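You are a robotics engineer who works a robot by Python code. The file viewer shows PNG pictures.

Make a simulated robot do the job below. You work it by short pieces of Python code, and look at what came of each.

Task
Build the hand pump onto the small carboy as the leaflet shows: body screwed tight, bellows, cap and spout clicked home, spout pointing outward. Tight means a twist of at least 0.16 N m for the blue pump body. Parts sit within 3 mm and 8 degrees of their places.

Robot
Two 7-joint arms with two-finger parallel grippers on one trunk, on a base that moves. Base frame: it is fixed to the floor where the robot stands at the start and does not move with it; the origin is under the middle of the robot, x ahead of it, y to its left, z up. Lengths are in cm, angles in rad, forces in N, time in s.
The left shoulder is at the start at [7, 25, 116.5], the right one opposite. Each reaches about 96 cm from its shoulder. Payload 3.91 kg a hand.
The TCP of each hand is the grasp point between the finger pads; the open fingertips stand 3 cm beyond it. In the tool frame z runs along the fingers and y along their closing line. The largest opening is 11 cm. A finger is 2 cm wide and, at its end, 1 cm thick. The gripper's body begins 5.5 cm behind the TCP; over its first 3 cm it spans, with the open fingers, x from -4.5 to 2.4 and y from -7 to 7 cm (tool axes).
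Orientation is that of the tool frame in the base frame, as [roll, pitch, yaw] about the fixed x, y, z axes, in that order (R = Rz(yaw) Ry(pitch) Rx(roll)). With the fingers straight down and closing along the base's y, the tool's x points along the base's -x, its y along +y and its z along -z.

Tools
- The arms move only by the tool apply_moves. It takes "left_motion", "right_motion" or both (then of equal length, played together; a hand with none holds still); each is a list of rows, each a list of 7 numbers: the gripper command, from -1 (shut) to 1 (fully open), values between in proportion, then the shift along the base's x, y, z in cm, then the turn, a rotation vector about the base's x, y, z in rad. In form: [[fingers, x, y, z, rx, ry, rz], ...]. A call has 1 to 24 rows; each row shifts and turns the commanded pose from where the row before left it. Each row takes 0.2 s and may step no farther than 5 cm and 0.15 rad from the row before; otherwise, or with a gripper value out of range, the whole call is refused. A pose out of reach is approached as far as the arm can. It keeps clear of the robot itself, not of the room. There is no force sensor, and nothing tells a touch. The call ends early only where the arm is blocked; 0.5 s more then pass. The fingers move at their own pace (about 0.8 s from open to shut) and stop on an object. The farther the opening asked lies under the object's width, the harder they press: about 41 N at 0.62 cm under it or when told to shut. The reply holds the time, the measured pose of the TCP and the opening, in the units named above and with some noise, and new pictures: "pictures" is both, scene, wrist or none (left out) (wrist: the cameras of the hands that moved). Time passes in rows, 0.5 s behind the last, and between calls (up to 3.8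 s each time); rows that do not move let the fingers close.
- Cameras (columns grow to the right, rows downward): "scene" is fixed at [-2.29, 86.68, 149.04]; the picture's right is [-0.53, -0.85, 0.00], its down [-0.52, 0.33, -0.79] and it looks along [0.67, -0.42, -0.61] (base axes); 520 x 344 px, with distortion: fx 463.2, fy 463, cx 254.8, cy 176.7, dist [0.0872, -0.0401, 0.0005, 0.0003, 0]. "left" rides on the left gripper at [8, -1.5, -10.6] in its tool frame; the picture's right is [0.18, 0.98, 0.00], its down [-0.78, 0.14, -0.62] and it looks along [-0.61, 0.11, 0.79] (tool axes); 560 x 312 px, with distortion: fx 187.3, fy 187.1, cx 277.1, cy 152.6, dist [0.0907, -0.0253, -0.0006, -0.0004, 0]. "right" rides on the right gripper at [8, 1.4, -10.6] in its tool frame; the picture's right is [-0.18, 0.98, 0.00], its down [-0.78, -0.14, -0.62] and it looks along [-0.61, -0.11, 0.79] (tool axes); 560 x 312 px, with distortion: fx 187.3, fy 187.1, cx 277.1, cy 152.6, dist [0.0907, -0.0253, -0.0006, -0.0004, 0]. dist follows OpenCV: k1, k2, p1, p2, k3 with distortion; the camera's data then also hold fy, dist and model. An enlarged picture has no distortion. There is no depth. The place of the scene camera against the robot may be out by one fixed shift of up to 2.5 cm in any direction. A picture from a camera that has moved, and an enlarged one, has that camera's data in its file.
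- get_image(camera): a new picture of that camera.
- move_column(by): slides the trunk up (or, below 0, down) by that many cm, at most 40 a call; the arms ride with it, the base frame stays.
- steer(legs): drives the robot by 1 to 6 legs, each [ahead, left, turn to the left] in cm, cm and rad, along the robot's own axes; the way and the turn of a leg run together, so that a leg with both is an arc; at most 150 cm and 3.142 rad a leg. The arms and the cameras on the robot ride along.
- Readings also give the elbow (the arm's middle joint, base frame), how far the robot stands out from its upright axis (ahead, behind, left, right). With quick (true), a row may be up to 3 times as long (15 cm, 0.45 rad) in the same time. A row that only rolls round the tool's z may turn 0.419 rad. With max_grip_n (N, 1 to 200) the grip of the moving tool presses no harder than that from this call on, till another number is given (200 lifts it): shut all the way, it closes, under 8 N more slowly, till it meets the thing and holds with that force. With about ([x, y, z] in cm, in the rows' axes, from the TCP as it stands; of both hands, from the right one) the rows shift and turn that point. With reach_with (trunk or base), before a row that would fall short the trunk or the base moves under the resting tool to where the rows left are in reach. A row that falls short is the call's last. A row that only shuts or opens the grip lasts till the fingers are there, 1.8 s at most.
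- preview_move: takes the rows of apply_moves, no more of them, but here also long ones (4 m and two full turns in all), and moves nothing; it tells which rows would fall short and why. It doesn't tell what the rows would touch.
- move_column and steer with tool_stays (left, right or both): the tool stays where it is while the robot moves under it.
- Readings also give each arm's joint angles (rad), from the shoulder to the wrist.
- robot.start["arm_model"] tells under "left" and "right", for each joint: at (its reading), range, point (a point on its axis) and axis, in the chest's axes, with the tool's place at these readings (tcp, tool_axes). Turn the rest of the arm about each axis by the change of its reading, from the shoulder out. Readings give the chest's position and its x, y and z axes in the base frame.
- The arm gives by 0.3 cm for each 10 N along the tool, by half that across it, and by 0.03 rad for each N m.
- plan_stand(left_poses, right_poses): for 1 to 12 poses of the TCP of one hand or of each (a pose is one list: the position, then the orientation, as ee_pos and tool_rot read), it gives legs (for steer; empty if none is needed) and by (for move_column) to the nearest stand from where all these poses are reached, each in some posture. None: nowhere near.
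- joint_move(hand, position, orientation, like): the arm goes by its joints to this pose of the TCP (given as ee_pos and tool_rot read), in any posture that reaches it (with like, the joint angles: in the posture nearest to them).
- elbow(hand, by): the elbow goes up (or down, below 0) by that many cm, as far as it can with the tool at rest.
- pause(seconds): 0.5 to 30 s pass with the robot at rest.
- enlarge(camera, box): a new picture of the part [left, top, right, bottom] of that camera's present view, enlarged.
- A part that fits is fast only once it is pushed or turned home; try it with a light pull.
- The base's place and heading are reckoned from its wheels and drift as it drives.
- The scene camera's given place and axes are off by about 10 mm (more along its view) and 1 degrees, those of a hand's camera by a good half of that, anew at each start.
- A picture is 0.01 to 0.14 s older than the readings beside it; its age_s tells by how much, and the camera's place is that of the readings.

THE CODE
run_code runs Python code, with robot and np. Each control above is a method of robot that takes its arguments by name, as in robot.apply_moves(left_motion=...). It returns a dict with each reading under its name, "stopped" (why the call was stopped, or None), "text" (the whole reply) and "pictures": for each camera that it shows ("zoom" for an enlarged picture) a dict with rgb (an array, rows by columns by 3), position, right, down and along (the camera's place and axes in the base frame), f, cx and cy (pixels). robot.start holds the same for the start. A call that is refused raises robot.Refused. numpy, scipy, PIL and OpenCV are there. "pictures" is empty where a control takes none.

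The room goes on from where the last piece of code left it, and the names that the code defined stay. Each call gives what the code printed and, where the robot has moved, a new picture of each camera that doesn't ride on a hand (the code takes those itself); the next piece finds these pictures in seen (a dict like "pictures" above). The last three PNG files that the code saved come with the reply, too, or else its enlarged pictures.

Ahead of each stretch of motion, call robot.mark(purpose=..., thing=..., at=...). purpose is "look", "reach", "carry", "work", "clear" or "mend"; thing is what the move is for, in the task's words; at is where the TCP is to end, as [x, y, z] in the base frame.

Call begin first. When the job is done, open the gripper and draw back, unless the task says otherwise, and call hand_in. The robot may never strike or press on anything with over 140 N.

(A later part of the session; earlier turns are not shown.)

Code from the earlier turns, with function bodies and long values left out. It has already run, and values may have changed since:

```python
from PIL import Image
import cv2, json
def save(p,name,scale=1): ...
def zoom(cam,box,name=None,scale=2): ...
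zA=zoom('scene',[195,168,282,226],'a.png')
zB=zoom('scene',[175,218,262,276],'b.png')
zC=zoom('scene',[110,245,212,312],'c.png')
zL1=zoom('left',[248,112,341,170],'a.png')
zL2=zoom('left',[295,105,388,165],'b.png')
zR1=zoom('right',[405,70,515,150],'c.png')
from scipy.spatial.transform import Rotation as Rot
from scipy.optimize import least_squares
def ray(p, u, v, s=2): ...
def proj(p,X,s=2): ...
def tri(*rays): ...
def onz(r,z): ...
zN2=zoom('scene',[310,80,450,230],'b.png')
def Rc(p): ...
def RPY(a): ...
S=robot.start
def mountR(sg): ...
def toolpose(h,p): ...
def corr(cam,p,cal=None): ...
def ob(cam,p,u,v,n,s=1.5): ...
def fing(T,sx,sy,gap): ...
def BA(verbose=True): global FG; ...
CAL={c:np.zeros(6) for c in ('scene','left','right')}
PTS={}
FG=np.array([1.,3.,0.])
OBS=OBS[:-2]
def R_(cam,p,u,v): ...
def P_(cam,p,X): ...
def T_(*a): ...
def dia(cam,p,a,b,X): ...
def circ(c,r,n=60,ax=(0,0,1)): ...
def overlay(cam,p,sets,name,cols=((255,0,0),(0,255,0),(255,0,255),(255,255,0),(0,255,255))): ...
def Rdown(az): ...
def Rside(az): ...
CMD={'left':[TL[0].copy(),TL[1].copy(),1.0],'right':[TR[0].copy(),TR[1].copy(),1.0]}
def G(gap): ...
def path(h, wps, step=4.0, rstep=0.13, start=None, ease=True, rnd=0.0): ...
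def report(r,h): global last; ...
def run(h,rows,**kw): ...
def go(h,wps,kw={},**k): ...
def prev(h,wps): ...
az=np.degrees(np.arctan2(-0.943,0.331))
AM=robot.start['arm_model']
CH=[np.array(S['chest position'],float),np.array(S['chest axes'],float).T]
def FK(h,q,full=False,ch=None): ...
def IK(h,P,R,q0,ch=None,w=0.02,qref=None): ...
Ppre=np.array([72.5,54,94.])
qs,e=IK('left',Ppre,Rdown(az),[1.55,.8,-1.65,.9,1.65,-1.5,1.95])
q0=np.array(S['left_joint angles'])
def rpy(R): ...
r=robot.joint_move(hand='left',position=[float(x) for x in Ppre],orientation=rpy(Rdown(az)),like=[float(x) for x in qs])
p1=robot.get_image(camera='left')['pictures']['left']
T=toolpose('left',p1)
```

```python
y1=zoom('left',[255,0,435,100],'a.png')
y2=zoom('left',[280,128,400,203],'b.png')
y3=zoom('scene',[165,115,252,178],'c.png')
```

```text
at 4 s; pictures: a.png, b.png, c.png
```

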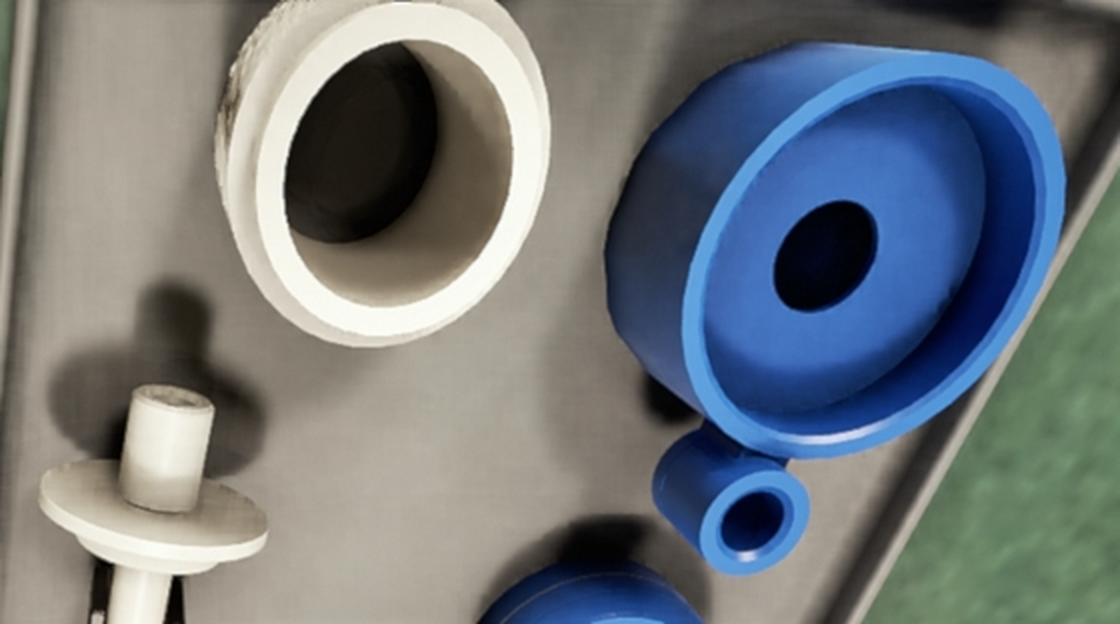

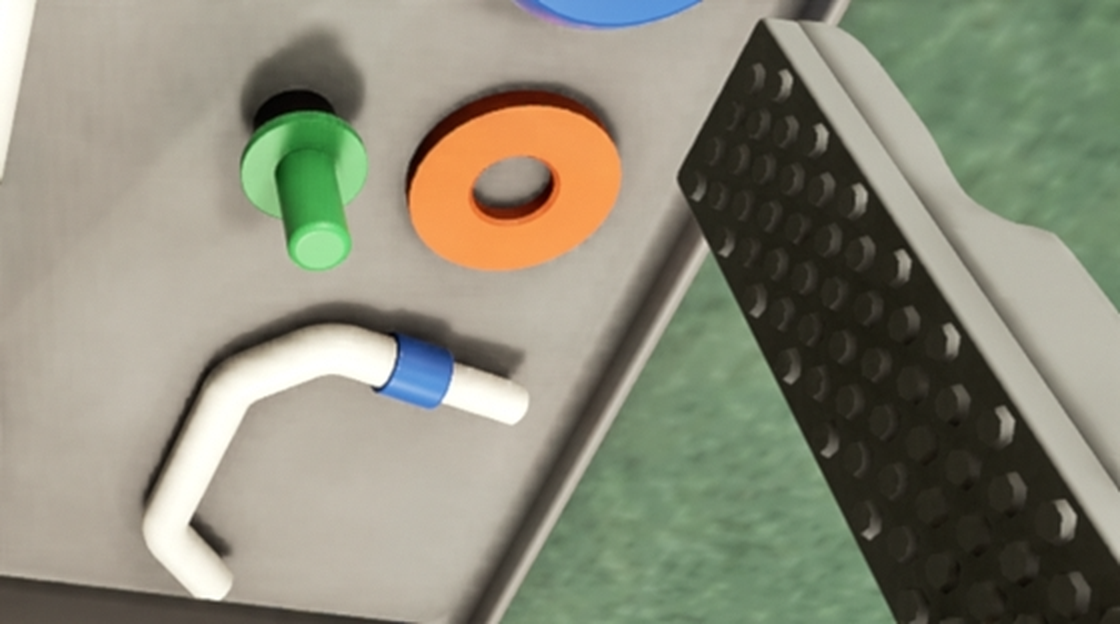

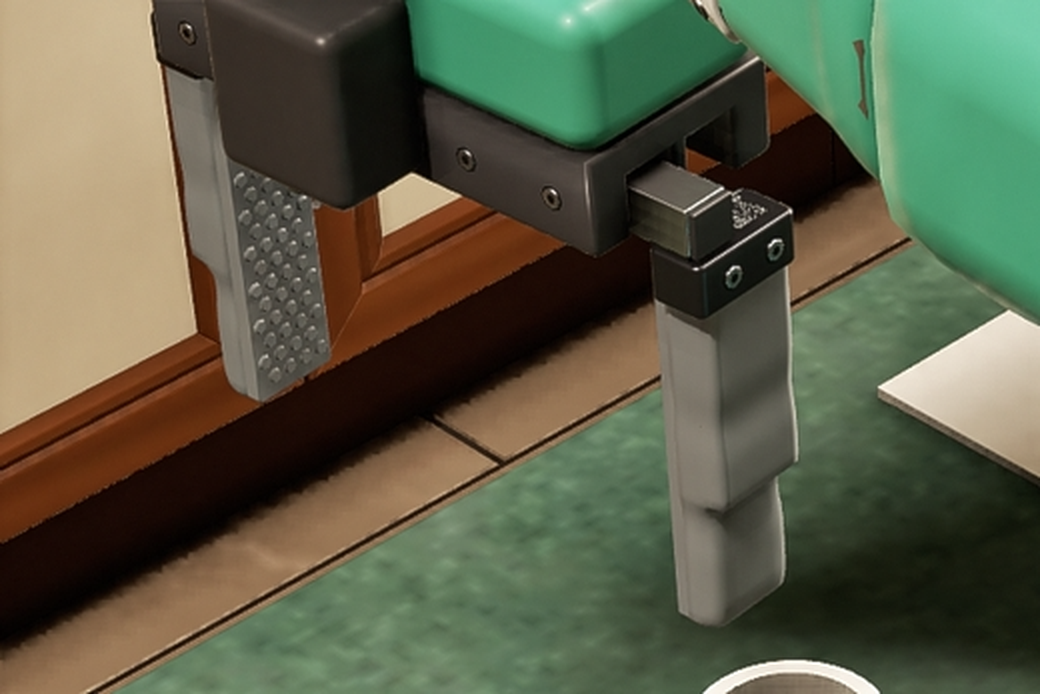

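```python
from scipy.ndimage import map_coordinates,gaussian_filter
def rays(p,uv,s=2):
    uv=(np.asarray(uv,float)+.5)/s-.5
    x=(uv[:,0]-p['cx'])/p['f'];y=(uv[:,1]-p['cy'])/p['f']
    d=np.outer(x,p['right'])+np.outer(y,p['down'])+p['along'];return d/np.linalg.norm(d,axis=1)[:,None]
def edges(cam,p,c,r,win=7,n=72,shift=(0,0),ax=(0,0,1),mask=None,thr=6):
    img=gaussian_filter(p['rgb'].astype(float),(0.7,0.7,0))
    X=circ(c,r,n,ax);uv=P_(cam,p,X)+shift;t=np.roll(uv,-1,0)-np.roll(uv,1,0);nr=np.stack([t[:,1],-t[:,0]],1);nr/=np.linalg.norm(nr,axis=1)[:,None]
    out=[];H,W=img.shape[:2];d=np.arange(-win-1,win+1.01,.5)
    for a,b,x in zip(uv,nr,X):
        if mask is not None and not mask(a[0],a[1]): continue
        q=(a+np.outer(d,b)+.5)/2-.5
        if q.min()<1 or q[:,0].max()>W-2 or q[:,1].max()>H-2: continue
        pr_=np.stack([map_coordinates(img[...,k],[q[:,1],q[:,0]],order=1) for k in range(3)],1)
        g=np.linalg.norm(pr_[4:]-pr_[:-4],axis=1);i=np.argmax(g)
        if g[i]<thr or i==0 or i==len(g)-1: continue
        lo,hi=max(0,i-3),min(len(g),i+4);w=np.maximum(g[lo:hi]-.6*g[i],0)
        out.append(a+b*(d[2:-2][lo:hi]@w/w.sum()))
    return np.array(out)
def fitell(cam,p,c,r,seed=None,win=7,mask=None,fixr=False):
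    # fit x,y,(r) at fixed z in one picture; returns centre, r, inlier pixels
    c=np.array(c,float);q=corr(cam,p)
    if seed is not None: c=onz(ray(q,*seed),c[2])
    for w in (win,max(3,win*.6),3):
        uv=edges(cam,p,c,r,w,mask=mask);D=rays(q,uv);X=q['position']+D*((c[2]-q['position'][2])/D[:,2])[:,None]
        k=np.linalg.norm(c-q['position'])/(2*p['f'])
        f=lambda x:(np.linalg.norm(X[:,:2]-x[:2],axis=1)-(r if fixr else x[2]))/k
        s=least_squares(f,[c[0],c[1],r],loss='cauchy',f_scale=1.2);c[:2]=s.x[:2];r=r if fixr else s.x[2]
    ok=np.abs(s.fun)<2.0
    return c,r,uv[ok]
COBS=[];RAD={};NUI={}
def cob(cam,p,n,rn,r0,seed=None,win=7,mask=None,fixr=False):
    c,r,uv=fitell(cam,p,PTS[n],RAD.get(rn,r0),seed,win,mask,fixr);RAD.setdefault(rn,r)
    COBS.append((cam,{k:x for k,x in p.items() if k!='rgb'},uv,n,rn));print(cam,n,rn,c,round(r,3),len(uv));return uv
def drawuv(p,uvs,name):
    im=np.array(Image.fromarray(p['rgb']).resize((p['rgb'].shape[1]*2,p['rgb'].shape[0]*2),Image.LANCZOS))
    for uv in uvs:
        for u,v in uv: cv2.circle(im,(int(round(u*8)),int(round(v*8))),10,(255,0,0),-1,cv2.LINE_AA,3)
    Image.fromarray(im).save(name)
def key(cam,p): return None if cam=='scene' else (cam,)+tuple(np.round(p['position'],2))
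def corr2(cam,p,cal,nui):
    k=key(cam,p);x=cal[cam]+(nui[k] if k in nui else 0);R=Rc(p);q=dict(p)
    q['position']=p['position']+R@x[:3];q['right'],q['down'],q['along']=(R@Rot.from_rotvec(x[3:]).as_matrix()).T;return q
def corr(cam,p,cal=None): return corr2(cam,p,CAL if cal is None else cal,NUI)
def BA(verbose=True,show=None):
    global FG
    names=sorted({o[4] for o in OBS if isinstance(o[4],str)}|{o[3] for o in COBS});rn=sorted({o[4] for o in COBS})
    for n in names:
        if n not in PTS: PTS[n]=tri(*[ray(corr(o[0],o[1]),o[2],o[3]) for o in OBS if isinstance(o[4],str) and o[4]==n])[0]
    ks=sorted({key(o[0],o[1]) for o in OBS+COBS if o[0]!='scene'});cams=['scene','left','right']
    x0=np.concatenate([CAL[c] for c in cams]+[FG]+[PTS[n] for n in names]+[[RAD[n] for n in rn]]+[NUI.get(k,np.zeros(6)) for k in ks])
    a=21+3*len(names);b=a+len(rn)
    def un(x): return {c:x[6*i:6*i+6] for i,c in enumerate(cams)},x[18:21],{n:x[21+3*i:24+3*i] for i,n in enumerate(names)},dict(zip(rn,x[a:b])),{k:x[b+6*i:b+6*i+6] for i,k in enumerate(ks)}
    def res(x):
        cal,fg,P,rd,nui=un(x);out=[];cache={}
        def cq(cam,p,own=False):
            k=(key(cam,p),own)
            if k not in cache: cache[k]=corr2(cam,p,cal,{} if own else nui)
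            q=dict(cache[k]);q.update(f=p['f'],cx=p['cx'],cy=p['cy']);q.pop('dist',None);q.pop('fy',None);return q
        for cam,p,u,v,n,s in OBS:
            if isinstance(n,str): X=P[n];own=False
            else:
                _,T,sx,sy,g=n;X=T[0]+T[1]@np.array([sx*fg[0],sy*(g/2+fg[2]),fg[1]]);own=cam!='scene'
            out.append((proj(cq(cam,p,own),X)[0]-[u,v])/s)
        for cam,p,uv,n,r in COBS:
            q=cq(cam,p);c=P[n];D=rays(q,uv);X=q['position']+D*((c[2]-q['position'][2])/D[:,2])[:,None]
            k=np.linalg.norm(c-q['position'])/(2*p['f'])
            out.append((np.linalg.norm(X[:,:2]-c[:2],axis=1)-rd[r])/k/(0.8*np.sqrt(len(uv)/3)))
        out.append(cal['scene']/[2,2,2,.02,.02,.02])
        for c in cams[1:]: out.append(cal[c]/[.5,.5,.6,.011,.011,.011])
        out.append((fg-[1,3,0])/[.1,.1,.08])
        for k in ks: out.append(nui[k]/[.04,.04,.04,.002,.002,.002])
        return np.concatenate(out)
    s=least_squares(res,x0,x_scale='jac',max_nfev=12);cal,FG,P,rd,nui=un(s.x)
    CAL.update(cal);PTS.update(P);RAD.update(rd);NUI.update(nui)
    sd=np.sqrt(np.diag(np.linalg.pinv(s.jac.T@s.jac)))
    if verbose:
        for i,c in enumerate(cams): print(c,CAL[c][:3],np.degrees(CAL[c][3:]),'sd',sd[6*i:6*i+3],np.degrees(sd[6*i+3:6*i+6]))
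        print('FG',FG,{k:round(float(v),3) for k,v in rd.items()})
        for i,n in enumerate(names):
            if show is None or n in show: print(n,PTS[n],sd[21+3*i:24+3*i])
        for k in ks: print('nui',np.array(k[1:]),nui[k][:3],nui[k][3:]*1000)
        r=s.fun[:2*len(OBS)].reshape(-1,2);print('cost',s.cost,len(s.fun))
        for o,e in zip(OBS,r):
            if np.abs(e).max()>1.5: print('  out',o[0],o[4] if isinstance(o[4],str) else o[4][2:],o[2],o[3],e*o[5])
T1=toolpose('left',p1)
ob('scene',y3,261,402,fing(T1,-1,-1,11),4);ob('scene',y3,331,359,fing(T1,1,-1,11),4)
ob('left',y2,763,18,fing(T1,1,1,11),3);ob('left',y2,677,178,fing(T1,-1,1,11),3)
ob('left',y2,320,246,'valvetop',2);ob('left',y2,515,188,'washer',2.5);ob('left',y1,755,521,'sock',2.5)
ob('left',y1,174,399,'stub',2);ob('left',zL1,449,493,'stub',3);ob('right',zR1,532,455,'stub',3)
ob('left',y1,826,256,'bodyhole',2.5);ob('left',zL1,277,280,'bodyhole',2);ob('right',zR1,400,289,'bodyhole',2);ob('scene',zA,791,449,'bodyhole',2)
BA()
u=[cob('left',y1,'beltop','bel_in',1.66,seed=(398,178),win=10),cob('left',y1,'bodytop','body_out',2.95,seed=(868,264),win=10)]
drawuv(y1,u,'a.png')
u=[cob('scene',zA,'beltop','bel_in',1.66),cob('scene',zA,'bodytop','body_out',2.95)];drawuv(zA,u,'b.png')
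u=[cob('left',zL1,'beltop','bel_in',1.66,win=5),cob('left',zL1,'bodytop','body_out',2.95,win=4)]
u=[cob('right',zR1,'beltop','bel_in',1.66,win=5),cob('right',zR1,'bodytop','body_out',2.95,win=4)];drawuv(zR1,u,'c.png')
```

```text
scene [-0.037 -0.157  1.263] [-0.076 -1.233 -0.038] sd [0.143 0.199 0.151] [0.126 0.093 0.107]
left [-0.807 -0.258  0.976] [-0.45  -0.787  0.015] sd [0.047 0.074 0.122] [0.152 0.146 0.121]
right [0.192 0.009 0.006] [-0.072  0.239  0.029] sd [0.05  0.083 0.13 ] [0.206 0.155 0.096]
FG [0.974 2.971 0.085] {}
beltop [72.68  47.93  82.364] [0.074 0.058 0.134]
bodyhole [64.931 45.187 79.288] [0.063 0.062 0.129]
bodytop [64.859 45.215 80.887] [0.065 0.059 0.129]
captop [61.746 53.996 78.782] [0.065 0.059 0.132]
labBL [51.057 25.239 82.339] [0.18  0.177 0.288]
labTL [50.953 25.417 89.438] [0.175 0.168 0.26 ]
leafL [71.6   31.318 76.252] [0.297 0.184 0.35 ]
leafR [82.155 -9.559 76.47 ] [0.345 0.235 0.385]
leafcap [81.733  0.697 80.403] [0.21  0.157 0.249]
sock [63.771 49.016 81.489] [0.058 0.055 0.124]
spoutend [56.876 75.278 76.889] [0.096 0.071 0.17 ]
spoutin [54.312 65.786 77.256] [0.085 0.067 0.161]
stub [73.633 52.906 78.746] [0.074 0.068 0.177]
tabR [ 60.01  -30.525  75.731] [0.221 0.309 0.379]
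valvetop [63.222 62.108 80.419] [0.064 0.056 0.132]
washer [58.359 60.944 76.853] [0.068 0.063 0.142]
nui [ 25.57  43.3  137.63] [ 0.005  0.003 -0.002] [-0.434 -0.266  0.138]
nui [ 76.58  46.99 104.57] [ 0.007 -0.004 -0.006] [0.173 0.595 0.067]
nui [ 34.15   5.91 129.25] [-0.     0.003  0.004] [-0.096  0.124  0.378]
cost 10.535389206715735 155
left beltop bel_in [72.763 47.913 82.364] 1.682 72
left bodytop body_out [64.906 45.214 80.887] 2.949 71
scene beltop bel_in [72.714 47.938 82.364] 1.684 72
scene bodytop body_out [64.951 45.19  80.887] 2.949 66
left beltop bel_in [72.768 47.89  82.364] 1.668 72
left bodytop body_out [64.973 45.186 80.887] 2.961 69
right beltop bel_in [72.795 47.89  82.364] 1.675 72
right bodytop body_out [64.976 45.217 80.887] 2.957 68
at 4 s; pictures: a.png, b.png, c.png
```

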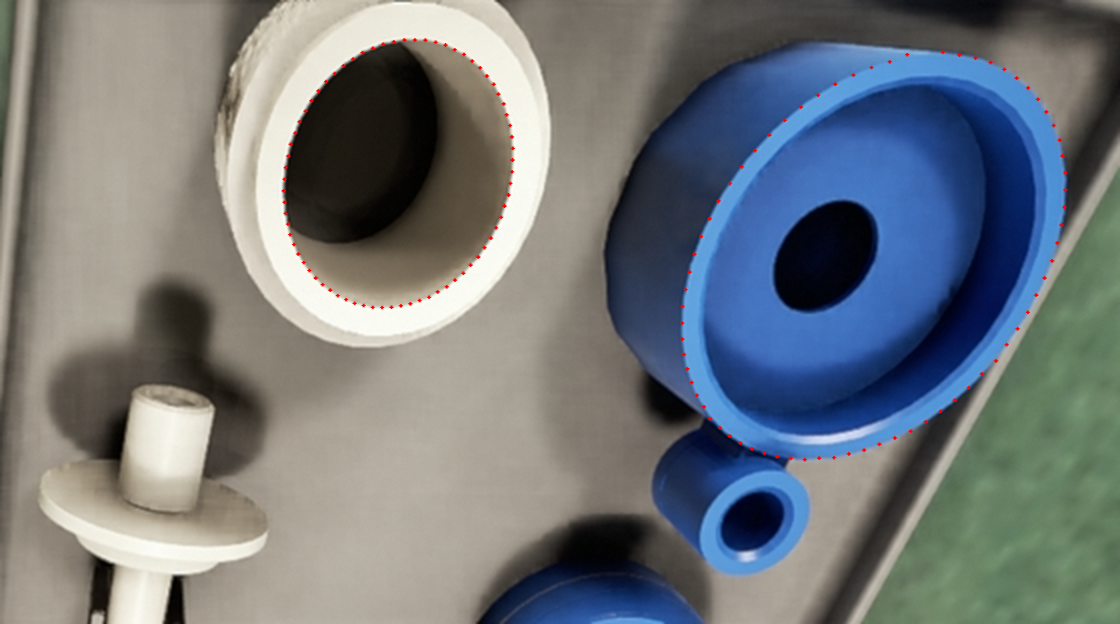

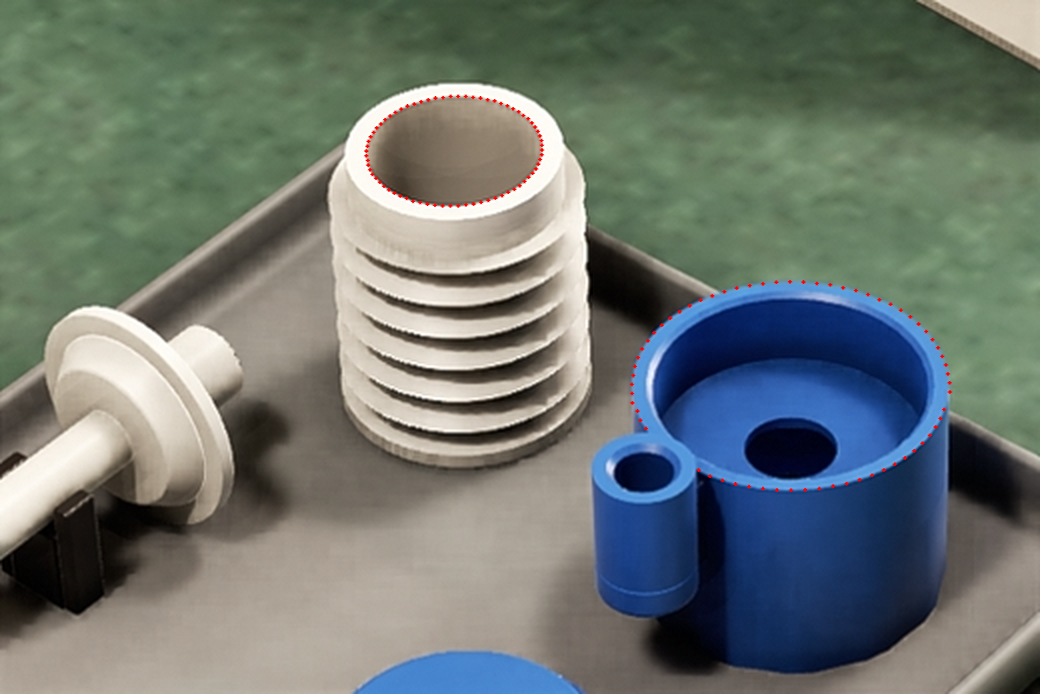

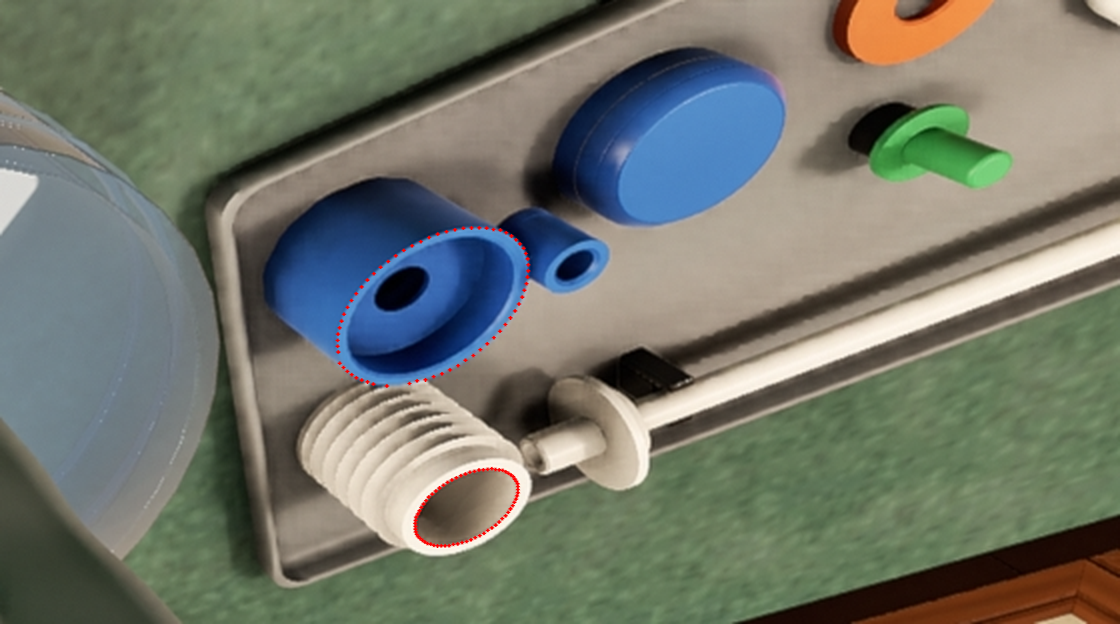

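```python
OBS=[o for o in OBS if not (isinstance(o[4],str) and o[4] in('beltop','bodytop'))]
cob('left',y2,'washer','wash_out',2.25,win=5);cob('scene',zB,'washer','wash_out',2.25,win=6)
BA(show=['beltop','bodytop','bodyhole','washer','stub','sock','valvetop','captop'])
st=PTS['stub']
e1=onz(R_('scene',zC,89,240),st[2]);print('end',e1,onz(R_('left',zL2,690,463),st[2]),onz(R_('left',p1,521,385),st[2]))
u=(st-e1)/np.linalg.norm(st-e1);print('u',u,np.degrees(np.arctan2(u[1],u[0])),np.linalg.norm(st-e1))
sets=[circ(st,.7,ax=u),circ(st-2.0*u,2.25,ax=u),circ(st-2.3*u,2.25,ax=u),circ(st-2.9*u,1.5,ax=u)]
overlay('left',y1,sets,'a.png');
b=PTS['bodytop'];be=PTS['beltop']
overlay('scene',zA,sets+[circ([b[0],b[1],76.4],2.95),circ([be[0],be[1],76.4],2.46)],'b.png')
w=PTS['washer'];c=PTS['captop'];v=PTS['valvetop']
overlay('scene',zB,[circ([w[0],w[1],76.4],2.25),circ([c[0],c[1],76.4],2.8),circ(c,2.4),circ(v,.6),circ(v-[0,0,2.5],1.28),circ([v[0],v[1],76.4],.9)],'c.png')
```

```text
left washer wash_out [58.346 60.999 76.853] 2.253 72
scene washer wash_out [58.408 60.932 76.853] 2.252 72
scene [-0.071 -0.147  1.24 ] [-0.074 -1.209 -0.035] sd [0.13  0.159 0.131] [0.096 0.083 0.09 ]
left [-0.817 -0.253  0.979] [-0.431 -0.753  0.019] sd [0.04  0.071 0.107] [0.132 0.123 0.11 ]
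right [0.197 0.027 0.017] [-0.001  0.222  0.029] sd [0.047 0.079 0.117] [0.184 0.146 0.093]
FG [0.973 2.971 0.084] {'bel_in': 1.683, 'body_out': 2.95, 'wash_out': 2.25}
beltop [72.757 47.907 82.318] [0.053 0.048 0.119]
bodyhole [64.916 45.18  79.279] [0.058 0.055 0.125]
bodytop [64.919 45.199 80.907] [0.05  0.05  0.117]
captop [61.721 54.001 78.787] [0.059 0.054 0.126]
sock [63.753 49.015 81.484] [0.053 0.05  0.12 ]
stub [73.622 52.911 78.706] [0.069 0.064 0.168]
valvetop [63.203 62.109 80.417] [0.059 0.051 0.125]
washer [58.357 60.952 76.895] [0.056 0.054 0.129]
nui [ 25.57  43.3  137.63] [ 0.011  0.006 -0.002] [-0.263 -0.633  0.636]
nui [ 76.58  46.99 104.57] [ 0.003 -0.006 -0.009] [ 0.019  1.103 -0.439]
nui [ 34.15   5.91 129.25] [0.006 0.003 0.01 ] [-0.051  0.365  0.565]
cost 17.376536180676023 849
end [64.734 77.971 78.706] [64.835 78.296 78.706] [65.534 75.596 78.706]
u [ 0.334 -0.942  0.   ] -70.47262790279004 26.58917639612298
at 4 s; pictures: a.png, b.png, c.png
```

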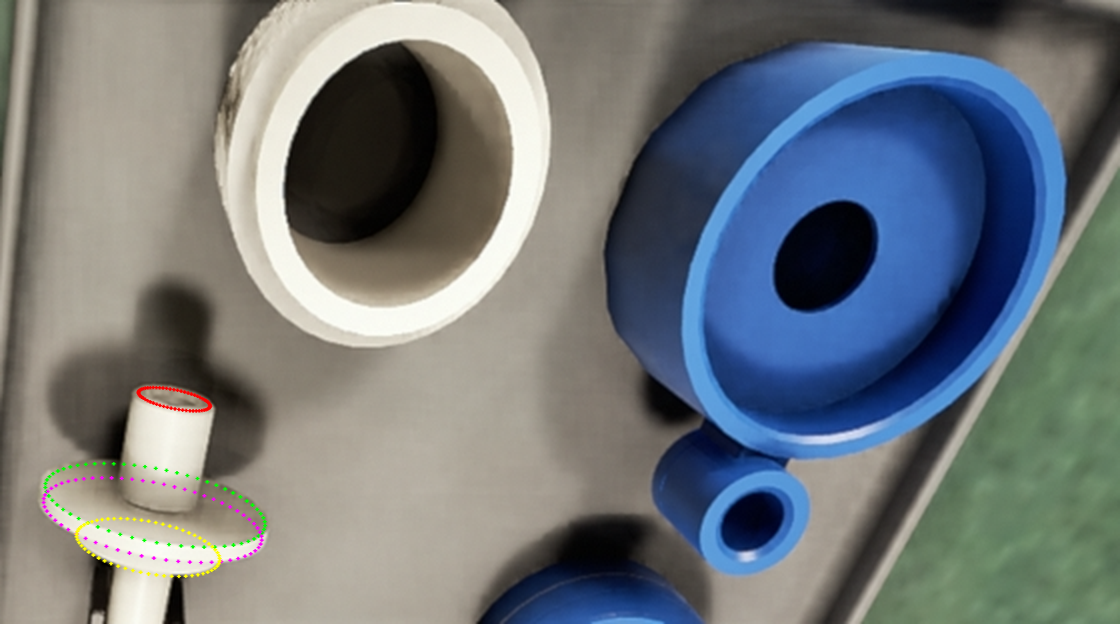

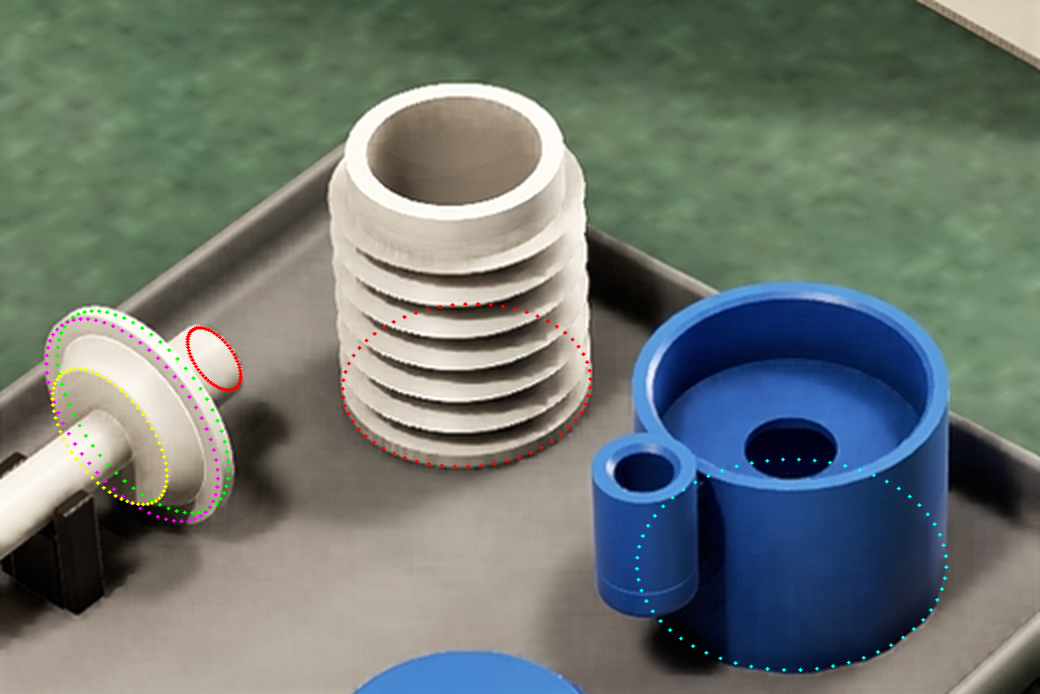

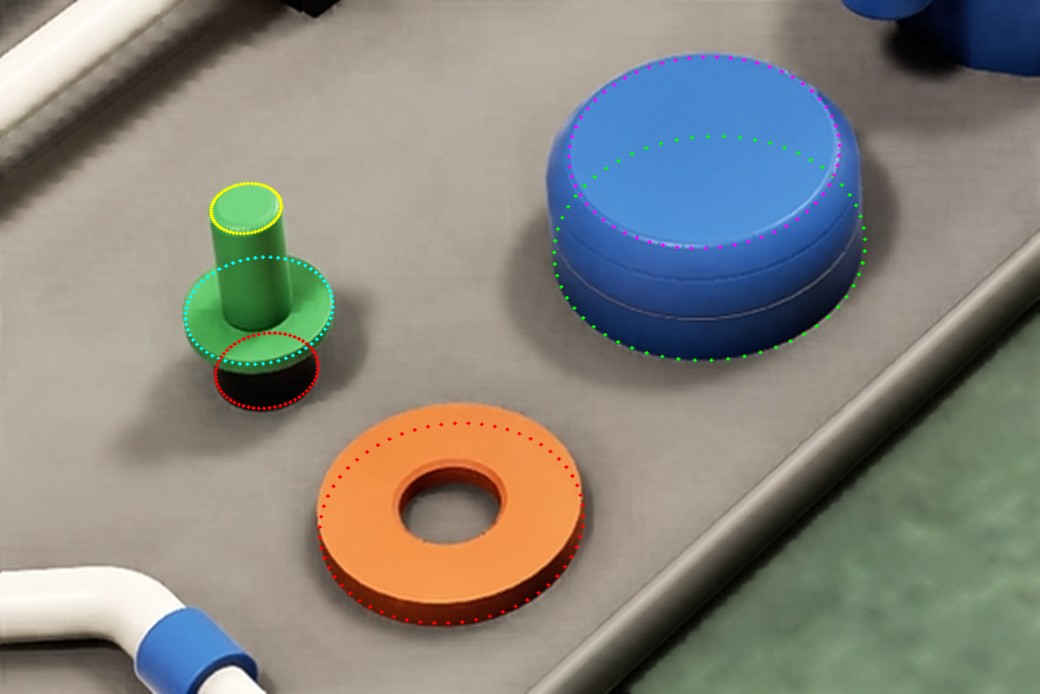

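```python
azt=-70.5
Pg=st-0.82*u;Pg[2]=80.7
robot.mark(purpose='reach',thing='suction tube',at=[float(x) for x in Pg])
go('left',[(Pg+[0,0,5],Rdown(azt),G(3.2)),(Pg,None,None)],step=2.5,rnd=.7)
y=zoom('left',[220,90,360,190],'a.png')
prev('left',[(Pg+[0,0,8],Rdown(azt),0),([62,42,125],Rside(-65),0),([57.4,22,129],Rside(-60),0),([57.4,22,103],Rside(-60),0)]);
```

```text
t 6.0 stop None left pos [73.35 53.61 81.42] err [ 0.002 -0.074  0.72 ] roterr [-0.003  0.005 -0.002] gap 3.2 q [1.332, 0.73, -1.555, 0.691, 1.571, -1.346, 1.869] elb [37.66, 50.34, 109.27]
   campose err [ 0.062 -0.181  0.708] [-0.002  0.008 -0.003]
every row is in reach
at 6 s; pictures: scene, a.png
```

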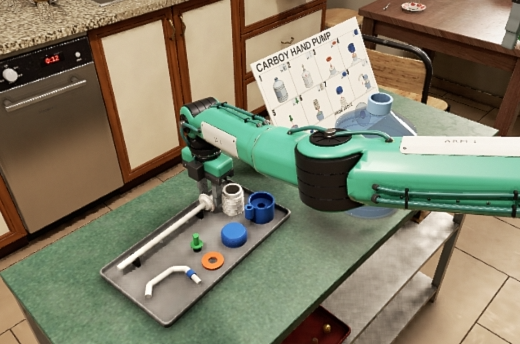

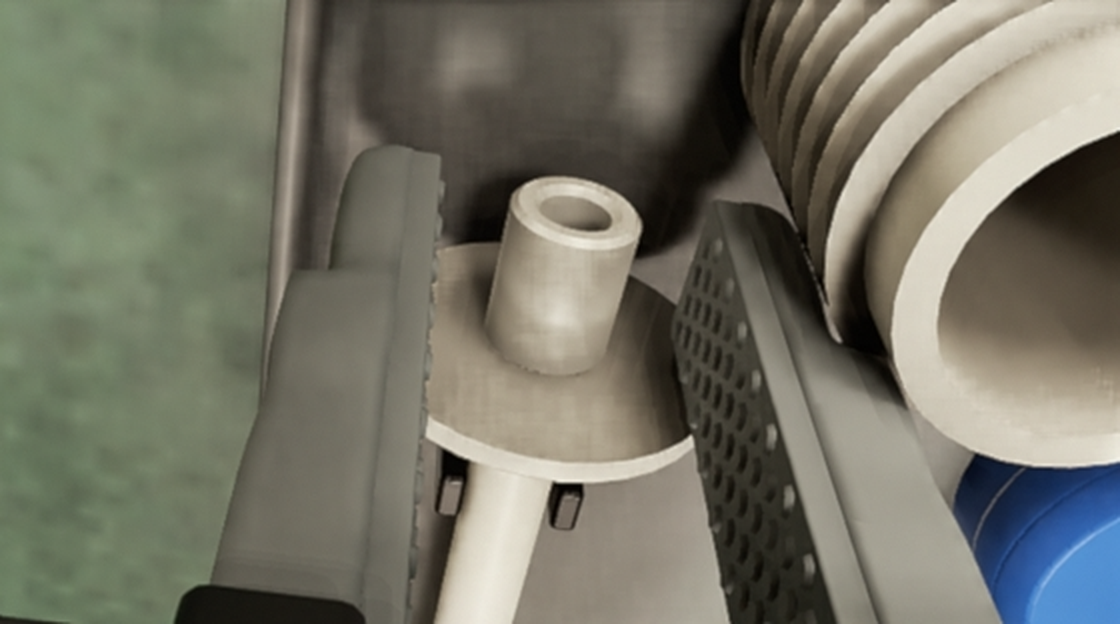

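```python
def now(h='left'):
    p=robot.get_image(camera=h)['pictures'][h];T=toolpose(h,p)
    print('now',T[0],'err',T[0]-CMD[h][0],Rot.from_matrix(T[1]@CMD[h][1].T).as_rotvec());return p,T
p,T=now();save(p,'a.png',2)
z=zoom('scene',[175,160,262,225],'b.png')
print(last['text'])
```

```text
now [73.409 53.503 81.408] err [ 0.062 -0.181  0.708] [-0.002  0.008 -0.003]
t: 6.0
left_ee_pos: [73.35, 53.61, 81.42]
left_tool_rot: [3.136, -0.001, -1.232]
left_finger_gap: 3.2
left_joint angles: [1.332, 0.73, -1.555, 0.691, 1.571, -1.346, 1.869]
left_elbow: [37.66, 50.34, 109.27]
right_ee_pos: [42.05, 4.44, 118.64]
right_tool_rot: [-3.139, 0.0, 3.141]
right_finger_gap: 10.99
right_joint angles: [1.681, 0.136, -1.096, 1.827, -1.323, 2.011, -1.368]
right_elbow: [46.66, -28.82, 121.71]
left joints allow a turn about the tool's z of: [4.712, -1.047]
trunk travel left (down, up): [-60.0, 34.0]
robot x, y, heading: [-0.0, 0.16, 0.001]
stands out: [79.8, 29.0, 58.4, 35.9]
chest position: [0.28, 0.12, 116.48]
chest axes: [[1.0, -0.0001, -0.0027], [0.0001, 1.0, -0.0003], [0.0027, 0.0003, 1.0]]
at 6 s; pictures: a.png, b.png
```

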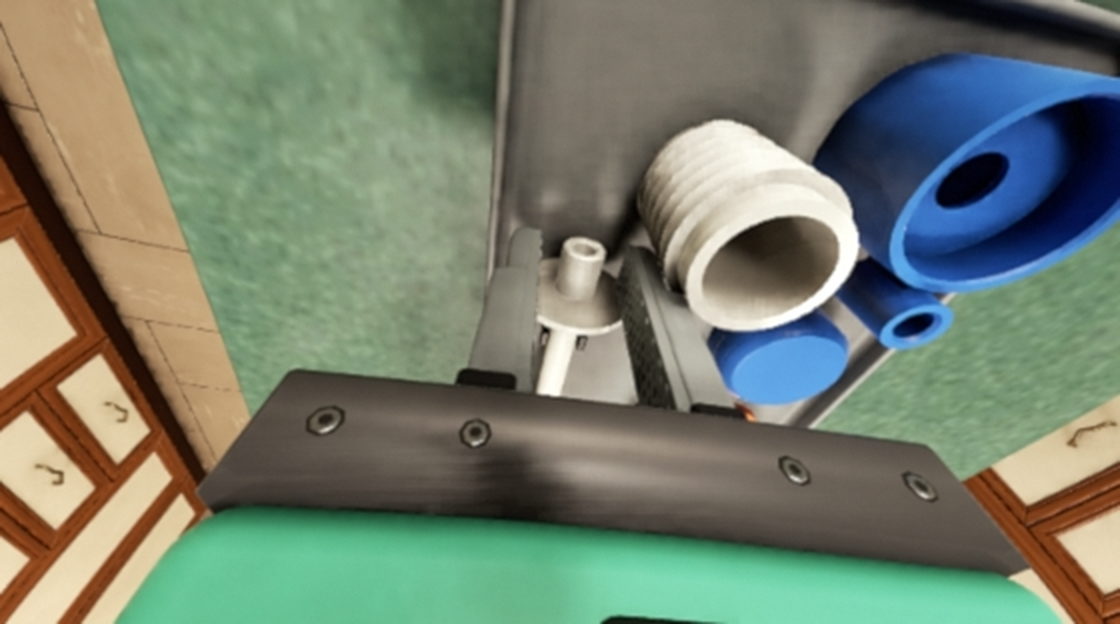

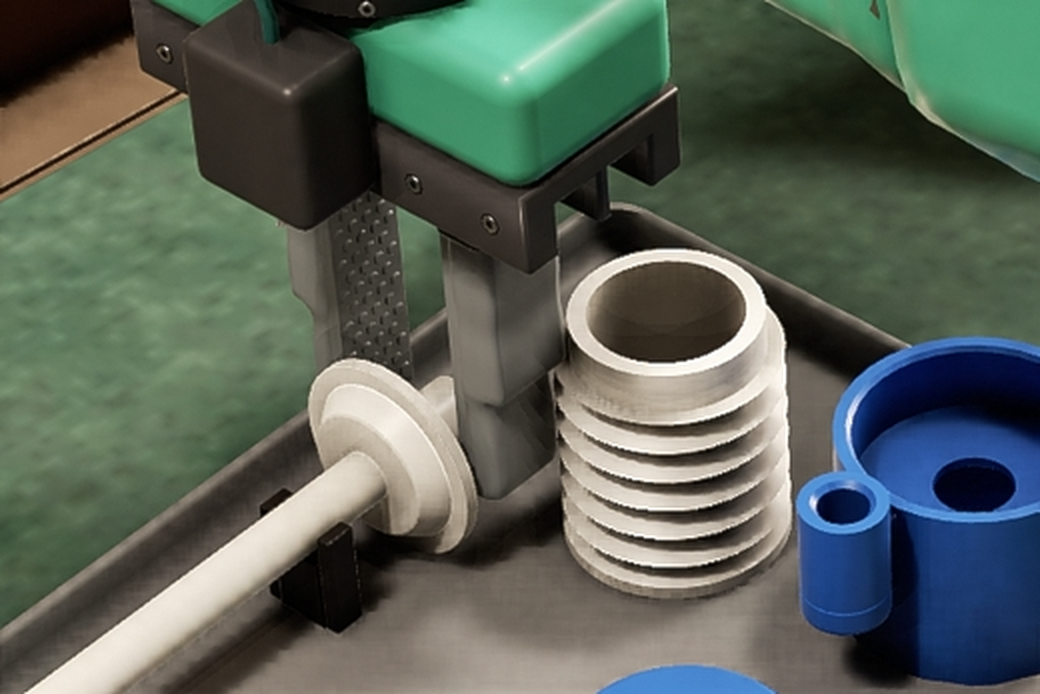

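```python
def planeof(cam,p,a,b):
    o,d1=R_(cam,p,*a);_,d2=R_(cam,p,*b);n=np.cross(d1,d2);n/=np.linalg.norm(n);return n,n@o
def line2(A,B,yv):
    return np.linalg.solve(np.array([A[0],B[0],[0,1,0]]),[A[1],B[1],yv])
A=planeof('left',y,(296,5),(274,330));B=planeof('scene',z,(10,625),(300,425));C=planeof('left',zL1,(400,553),(1100,467))
for yv in (50,54,58):
    X=line2(A,B,yv);X2=line2(A,C,yv);print(X,X2,T[1].T@(X-T[0]))
print(T[1].T@(PTS['stub']-T[0]), T[1].T@(PTS['beltop']-T[0]))
overlay('left',y,[circ(st,.75,ax=u),circ(st-2.0*u,2.3,ax=u),np.array([T[0]+T[1]@[a,b,3] for a in(-1,1) for b in(-1.68,1.68,-2.6,2.6)])],'a.png')
```

```text
[78.508 50.    76.967] [78.422 50.    77.777] [ 4.996 -3.691  4.406]
[77.051 54.    77.149] [76.983 54.    77.791] [ 0.739 -3.638  4.227]
[75.594 58.    77.331] [75.544 58.    77.805] [-3.518 -3.585  4.048]
[ 0.631 -0.028  2.702] [ 5.064  2.476 -0.891]
at 6 s; pictures: a.png
```

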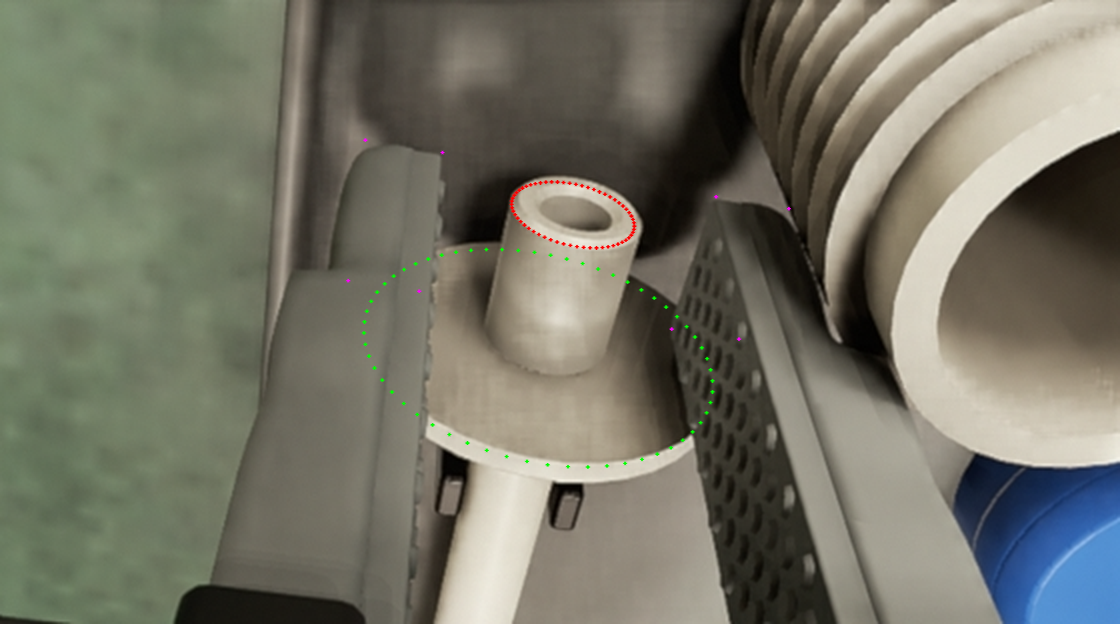

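```python
pr2=robot.get_image(camera='right')['pictures']['right'];save(pr2,'a.png',2)
zr=zoom('right',[420,105,513,160],'b.png')
zl=zoom('left',[245,105,338,200],'c.png')
ch=[np.array(last['chest position']),np.array(last['chest axes']).T]
print(FK('left',last['left_joint angles'],ch=ch))
```

```text
(array([73.092, 53.546, 81.869]), array([[ 0.333, -0.943, -0.004],
       [-0.943, -0.332, -0.002],
       [ 0.   ,  0.004, -1.   ]]))
at 6 s; pictures: a.png, b.png, c.png
```

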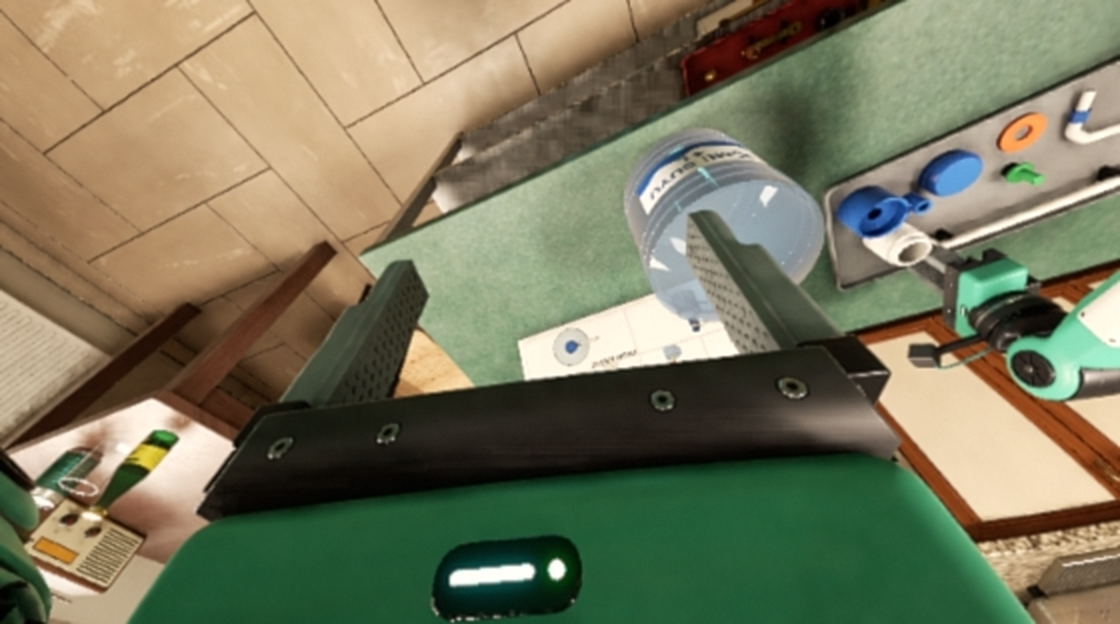

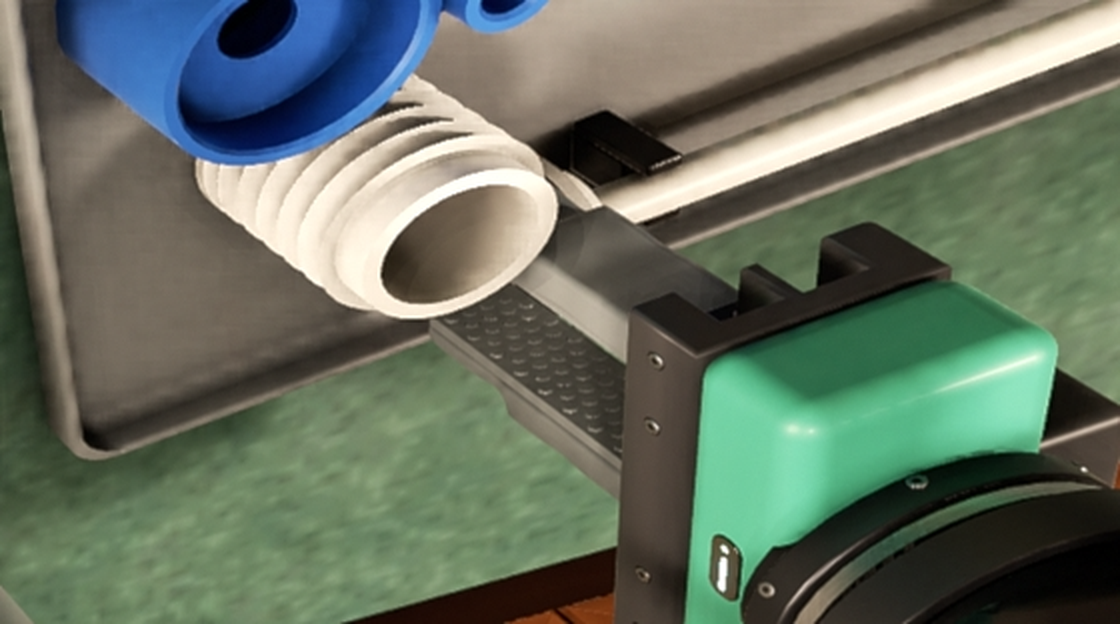

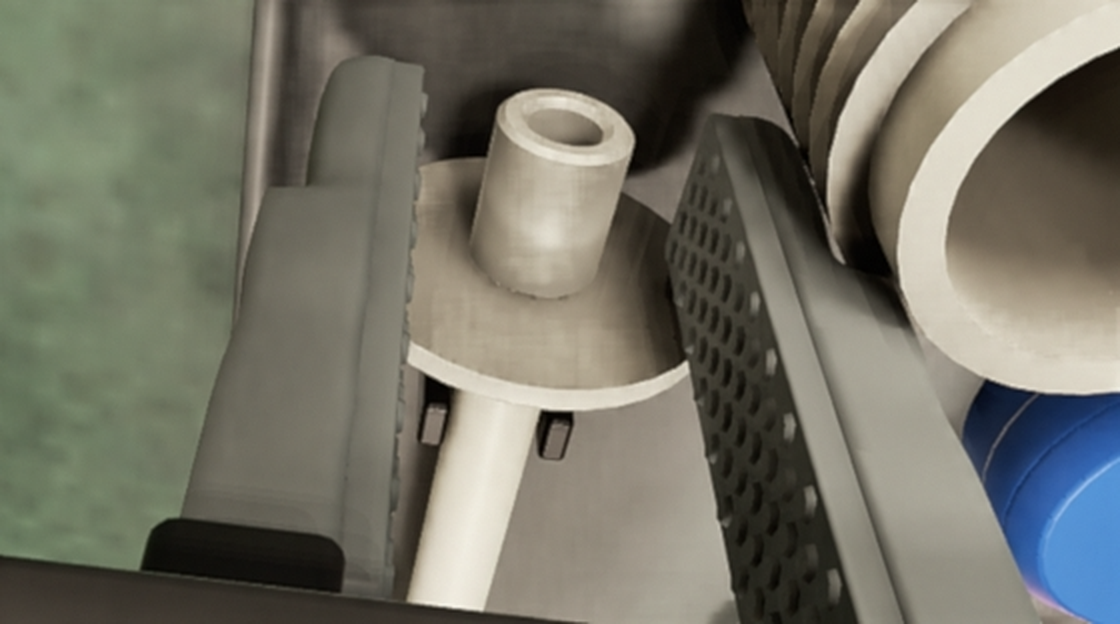

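```python
r=robot.pause(seconds=0.5);report(r,'left');print(r['chest position'],r['chest axes']);p,T=now()
```

```text
t 6.5 stop None left pos [73.35 53.61 81.41] err [ 0.002 -0.074  0.71 ] roterr [-0.005  0.009 -0.004] gap 3.2 q [1.333, 0.728, -1.555, 0.688, 1.573, -1.349, 1.866] elb [37.25, 50.13, 109.0]
[0.28, 0.14, 116.45] [[1.0, 0.0, -0.0027], [0.0, 1.0, -0.0004], [0.0027, 0.0004, 1.0]]
now [73.441 53.522 81.474] err [ 0.093 -0.162  0.774] [-0.006  0.009 -0.003]
at 6 s; pictures: scene
```

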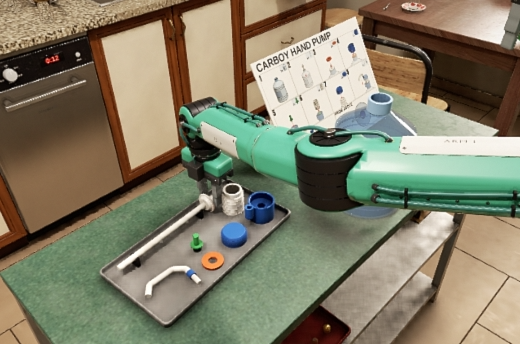

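```python
robot.mark(purpose='mend',thing='suction tube',at=[float(x) for x in Pg+0.35*u+[0,0,.15]])
g=G(3.2)
run('left',[[g,0.12*u[0],0.12*u[1],0.8,0,0,0],[g,0.23*u[0],0.23*u[1],0.1,0,0,0],[g,0,0,-0.4,0,0,0],[g,0,0,-0.35,0,0,0]])
print(last['chest axes'])
zl=zoom('left',[245,105,338,200],'a.png')
```

```text
t 7.5 stop None left pos [73.53 53.31 81.45] err [ 0.065 -0.044  0.6  ] roterr [-0.005  0.001 -0.002] gap 3.17 q [1.332, 0.735, -1.548, 0.707, 1.566, -1.342, 1.88] elb [37.31, 50.53, 108.86]
   campose err [-0.002 -0.011  0.63 ] [-0.005  0.002 -0.003]
[[1.0, 0.0, -0.0032], [0.0, 1.0, -0.0009], [0.0032, 0.0009, 1.0]]
at 8 s; pictures: scene, a.png
```

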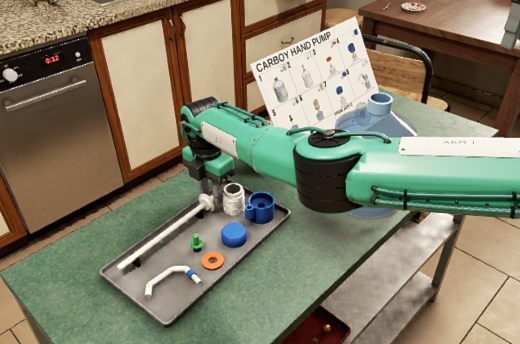

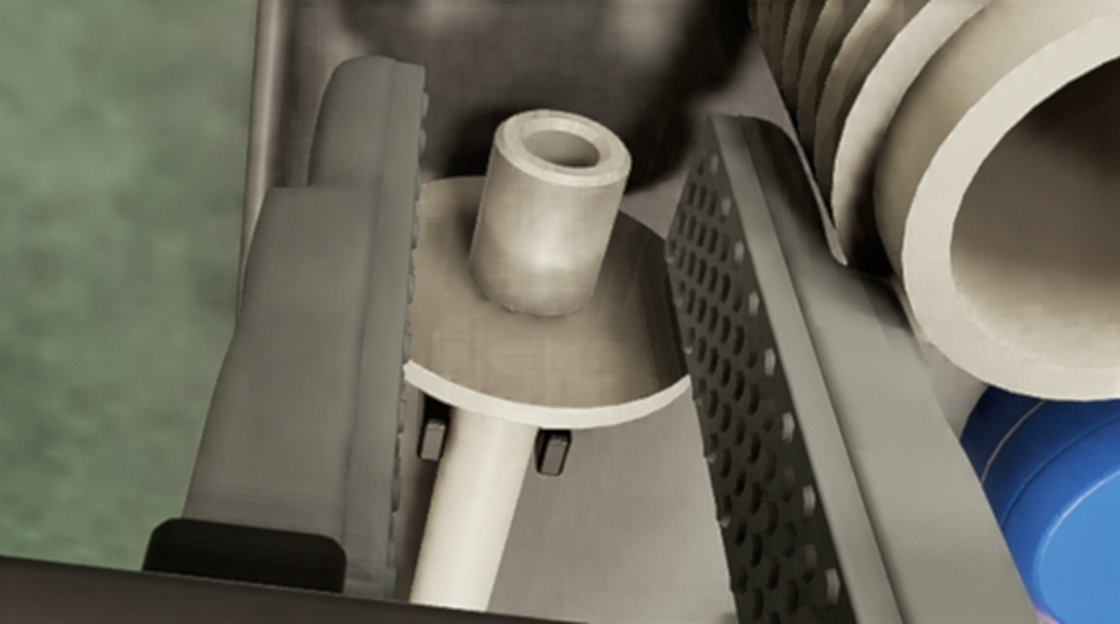

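```python
print(T_(('right',zR1,281,582),('left',zL1,246,556),('scene',z,625,205)))
print(T_(('right',zR1,216,194),('left',zL1,135,133),('scene',zN2,107,614)))
p,T=now()
be=PTS['beltop']
zz=zoom('left',[235,50,445,170]);overlay('left',zz,[circ(be,1.68),circ([be[0],be[1],76.4],2.46),circ(st,.75,ax=u),circ(st-2.0*u,2.3,ax=u)],'a.png')
zs3=zoom('scene',[190,170,250,215],'b.png')
fin=np.array([T[0]+T[1]@[a,b,c] for a in(-1,1) for b in(-1.68,1.68,-2.6,2.6) for c in np.linspace(3,0,13)])
overlay('scene',zs3,[fin,circ(st-2.0*u,2.3,ax=u)],'b.png')
```

```text
(array([79.289, 45.838, 77.489]), array([0.054, 0.072, 0.056]))
(array([61.553, 39.649, 76.779]), array([0.171, 0.097, 0.175]))
now [73.463 53.343 81.48 ] err [-0.002 -0.011  0.63 ] [-0.005  0.002 -0.003]
at 8 s; pictures: a.png, b.png
```

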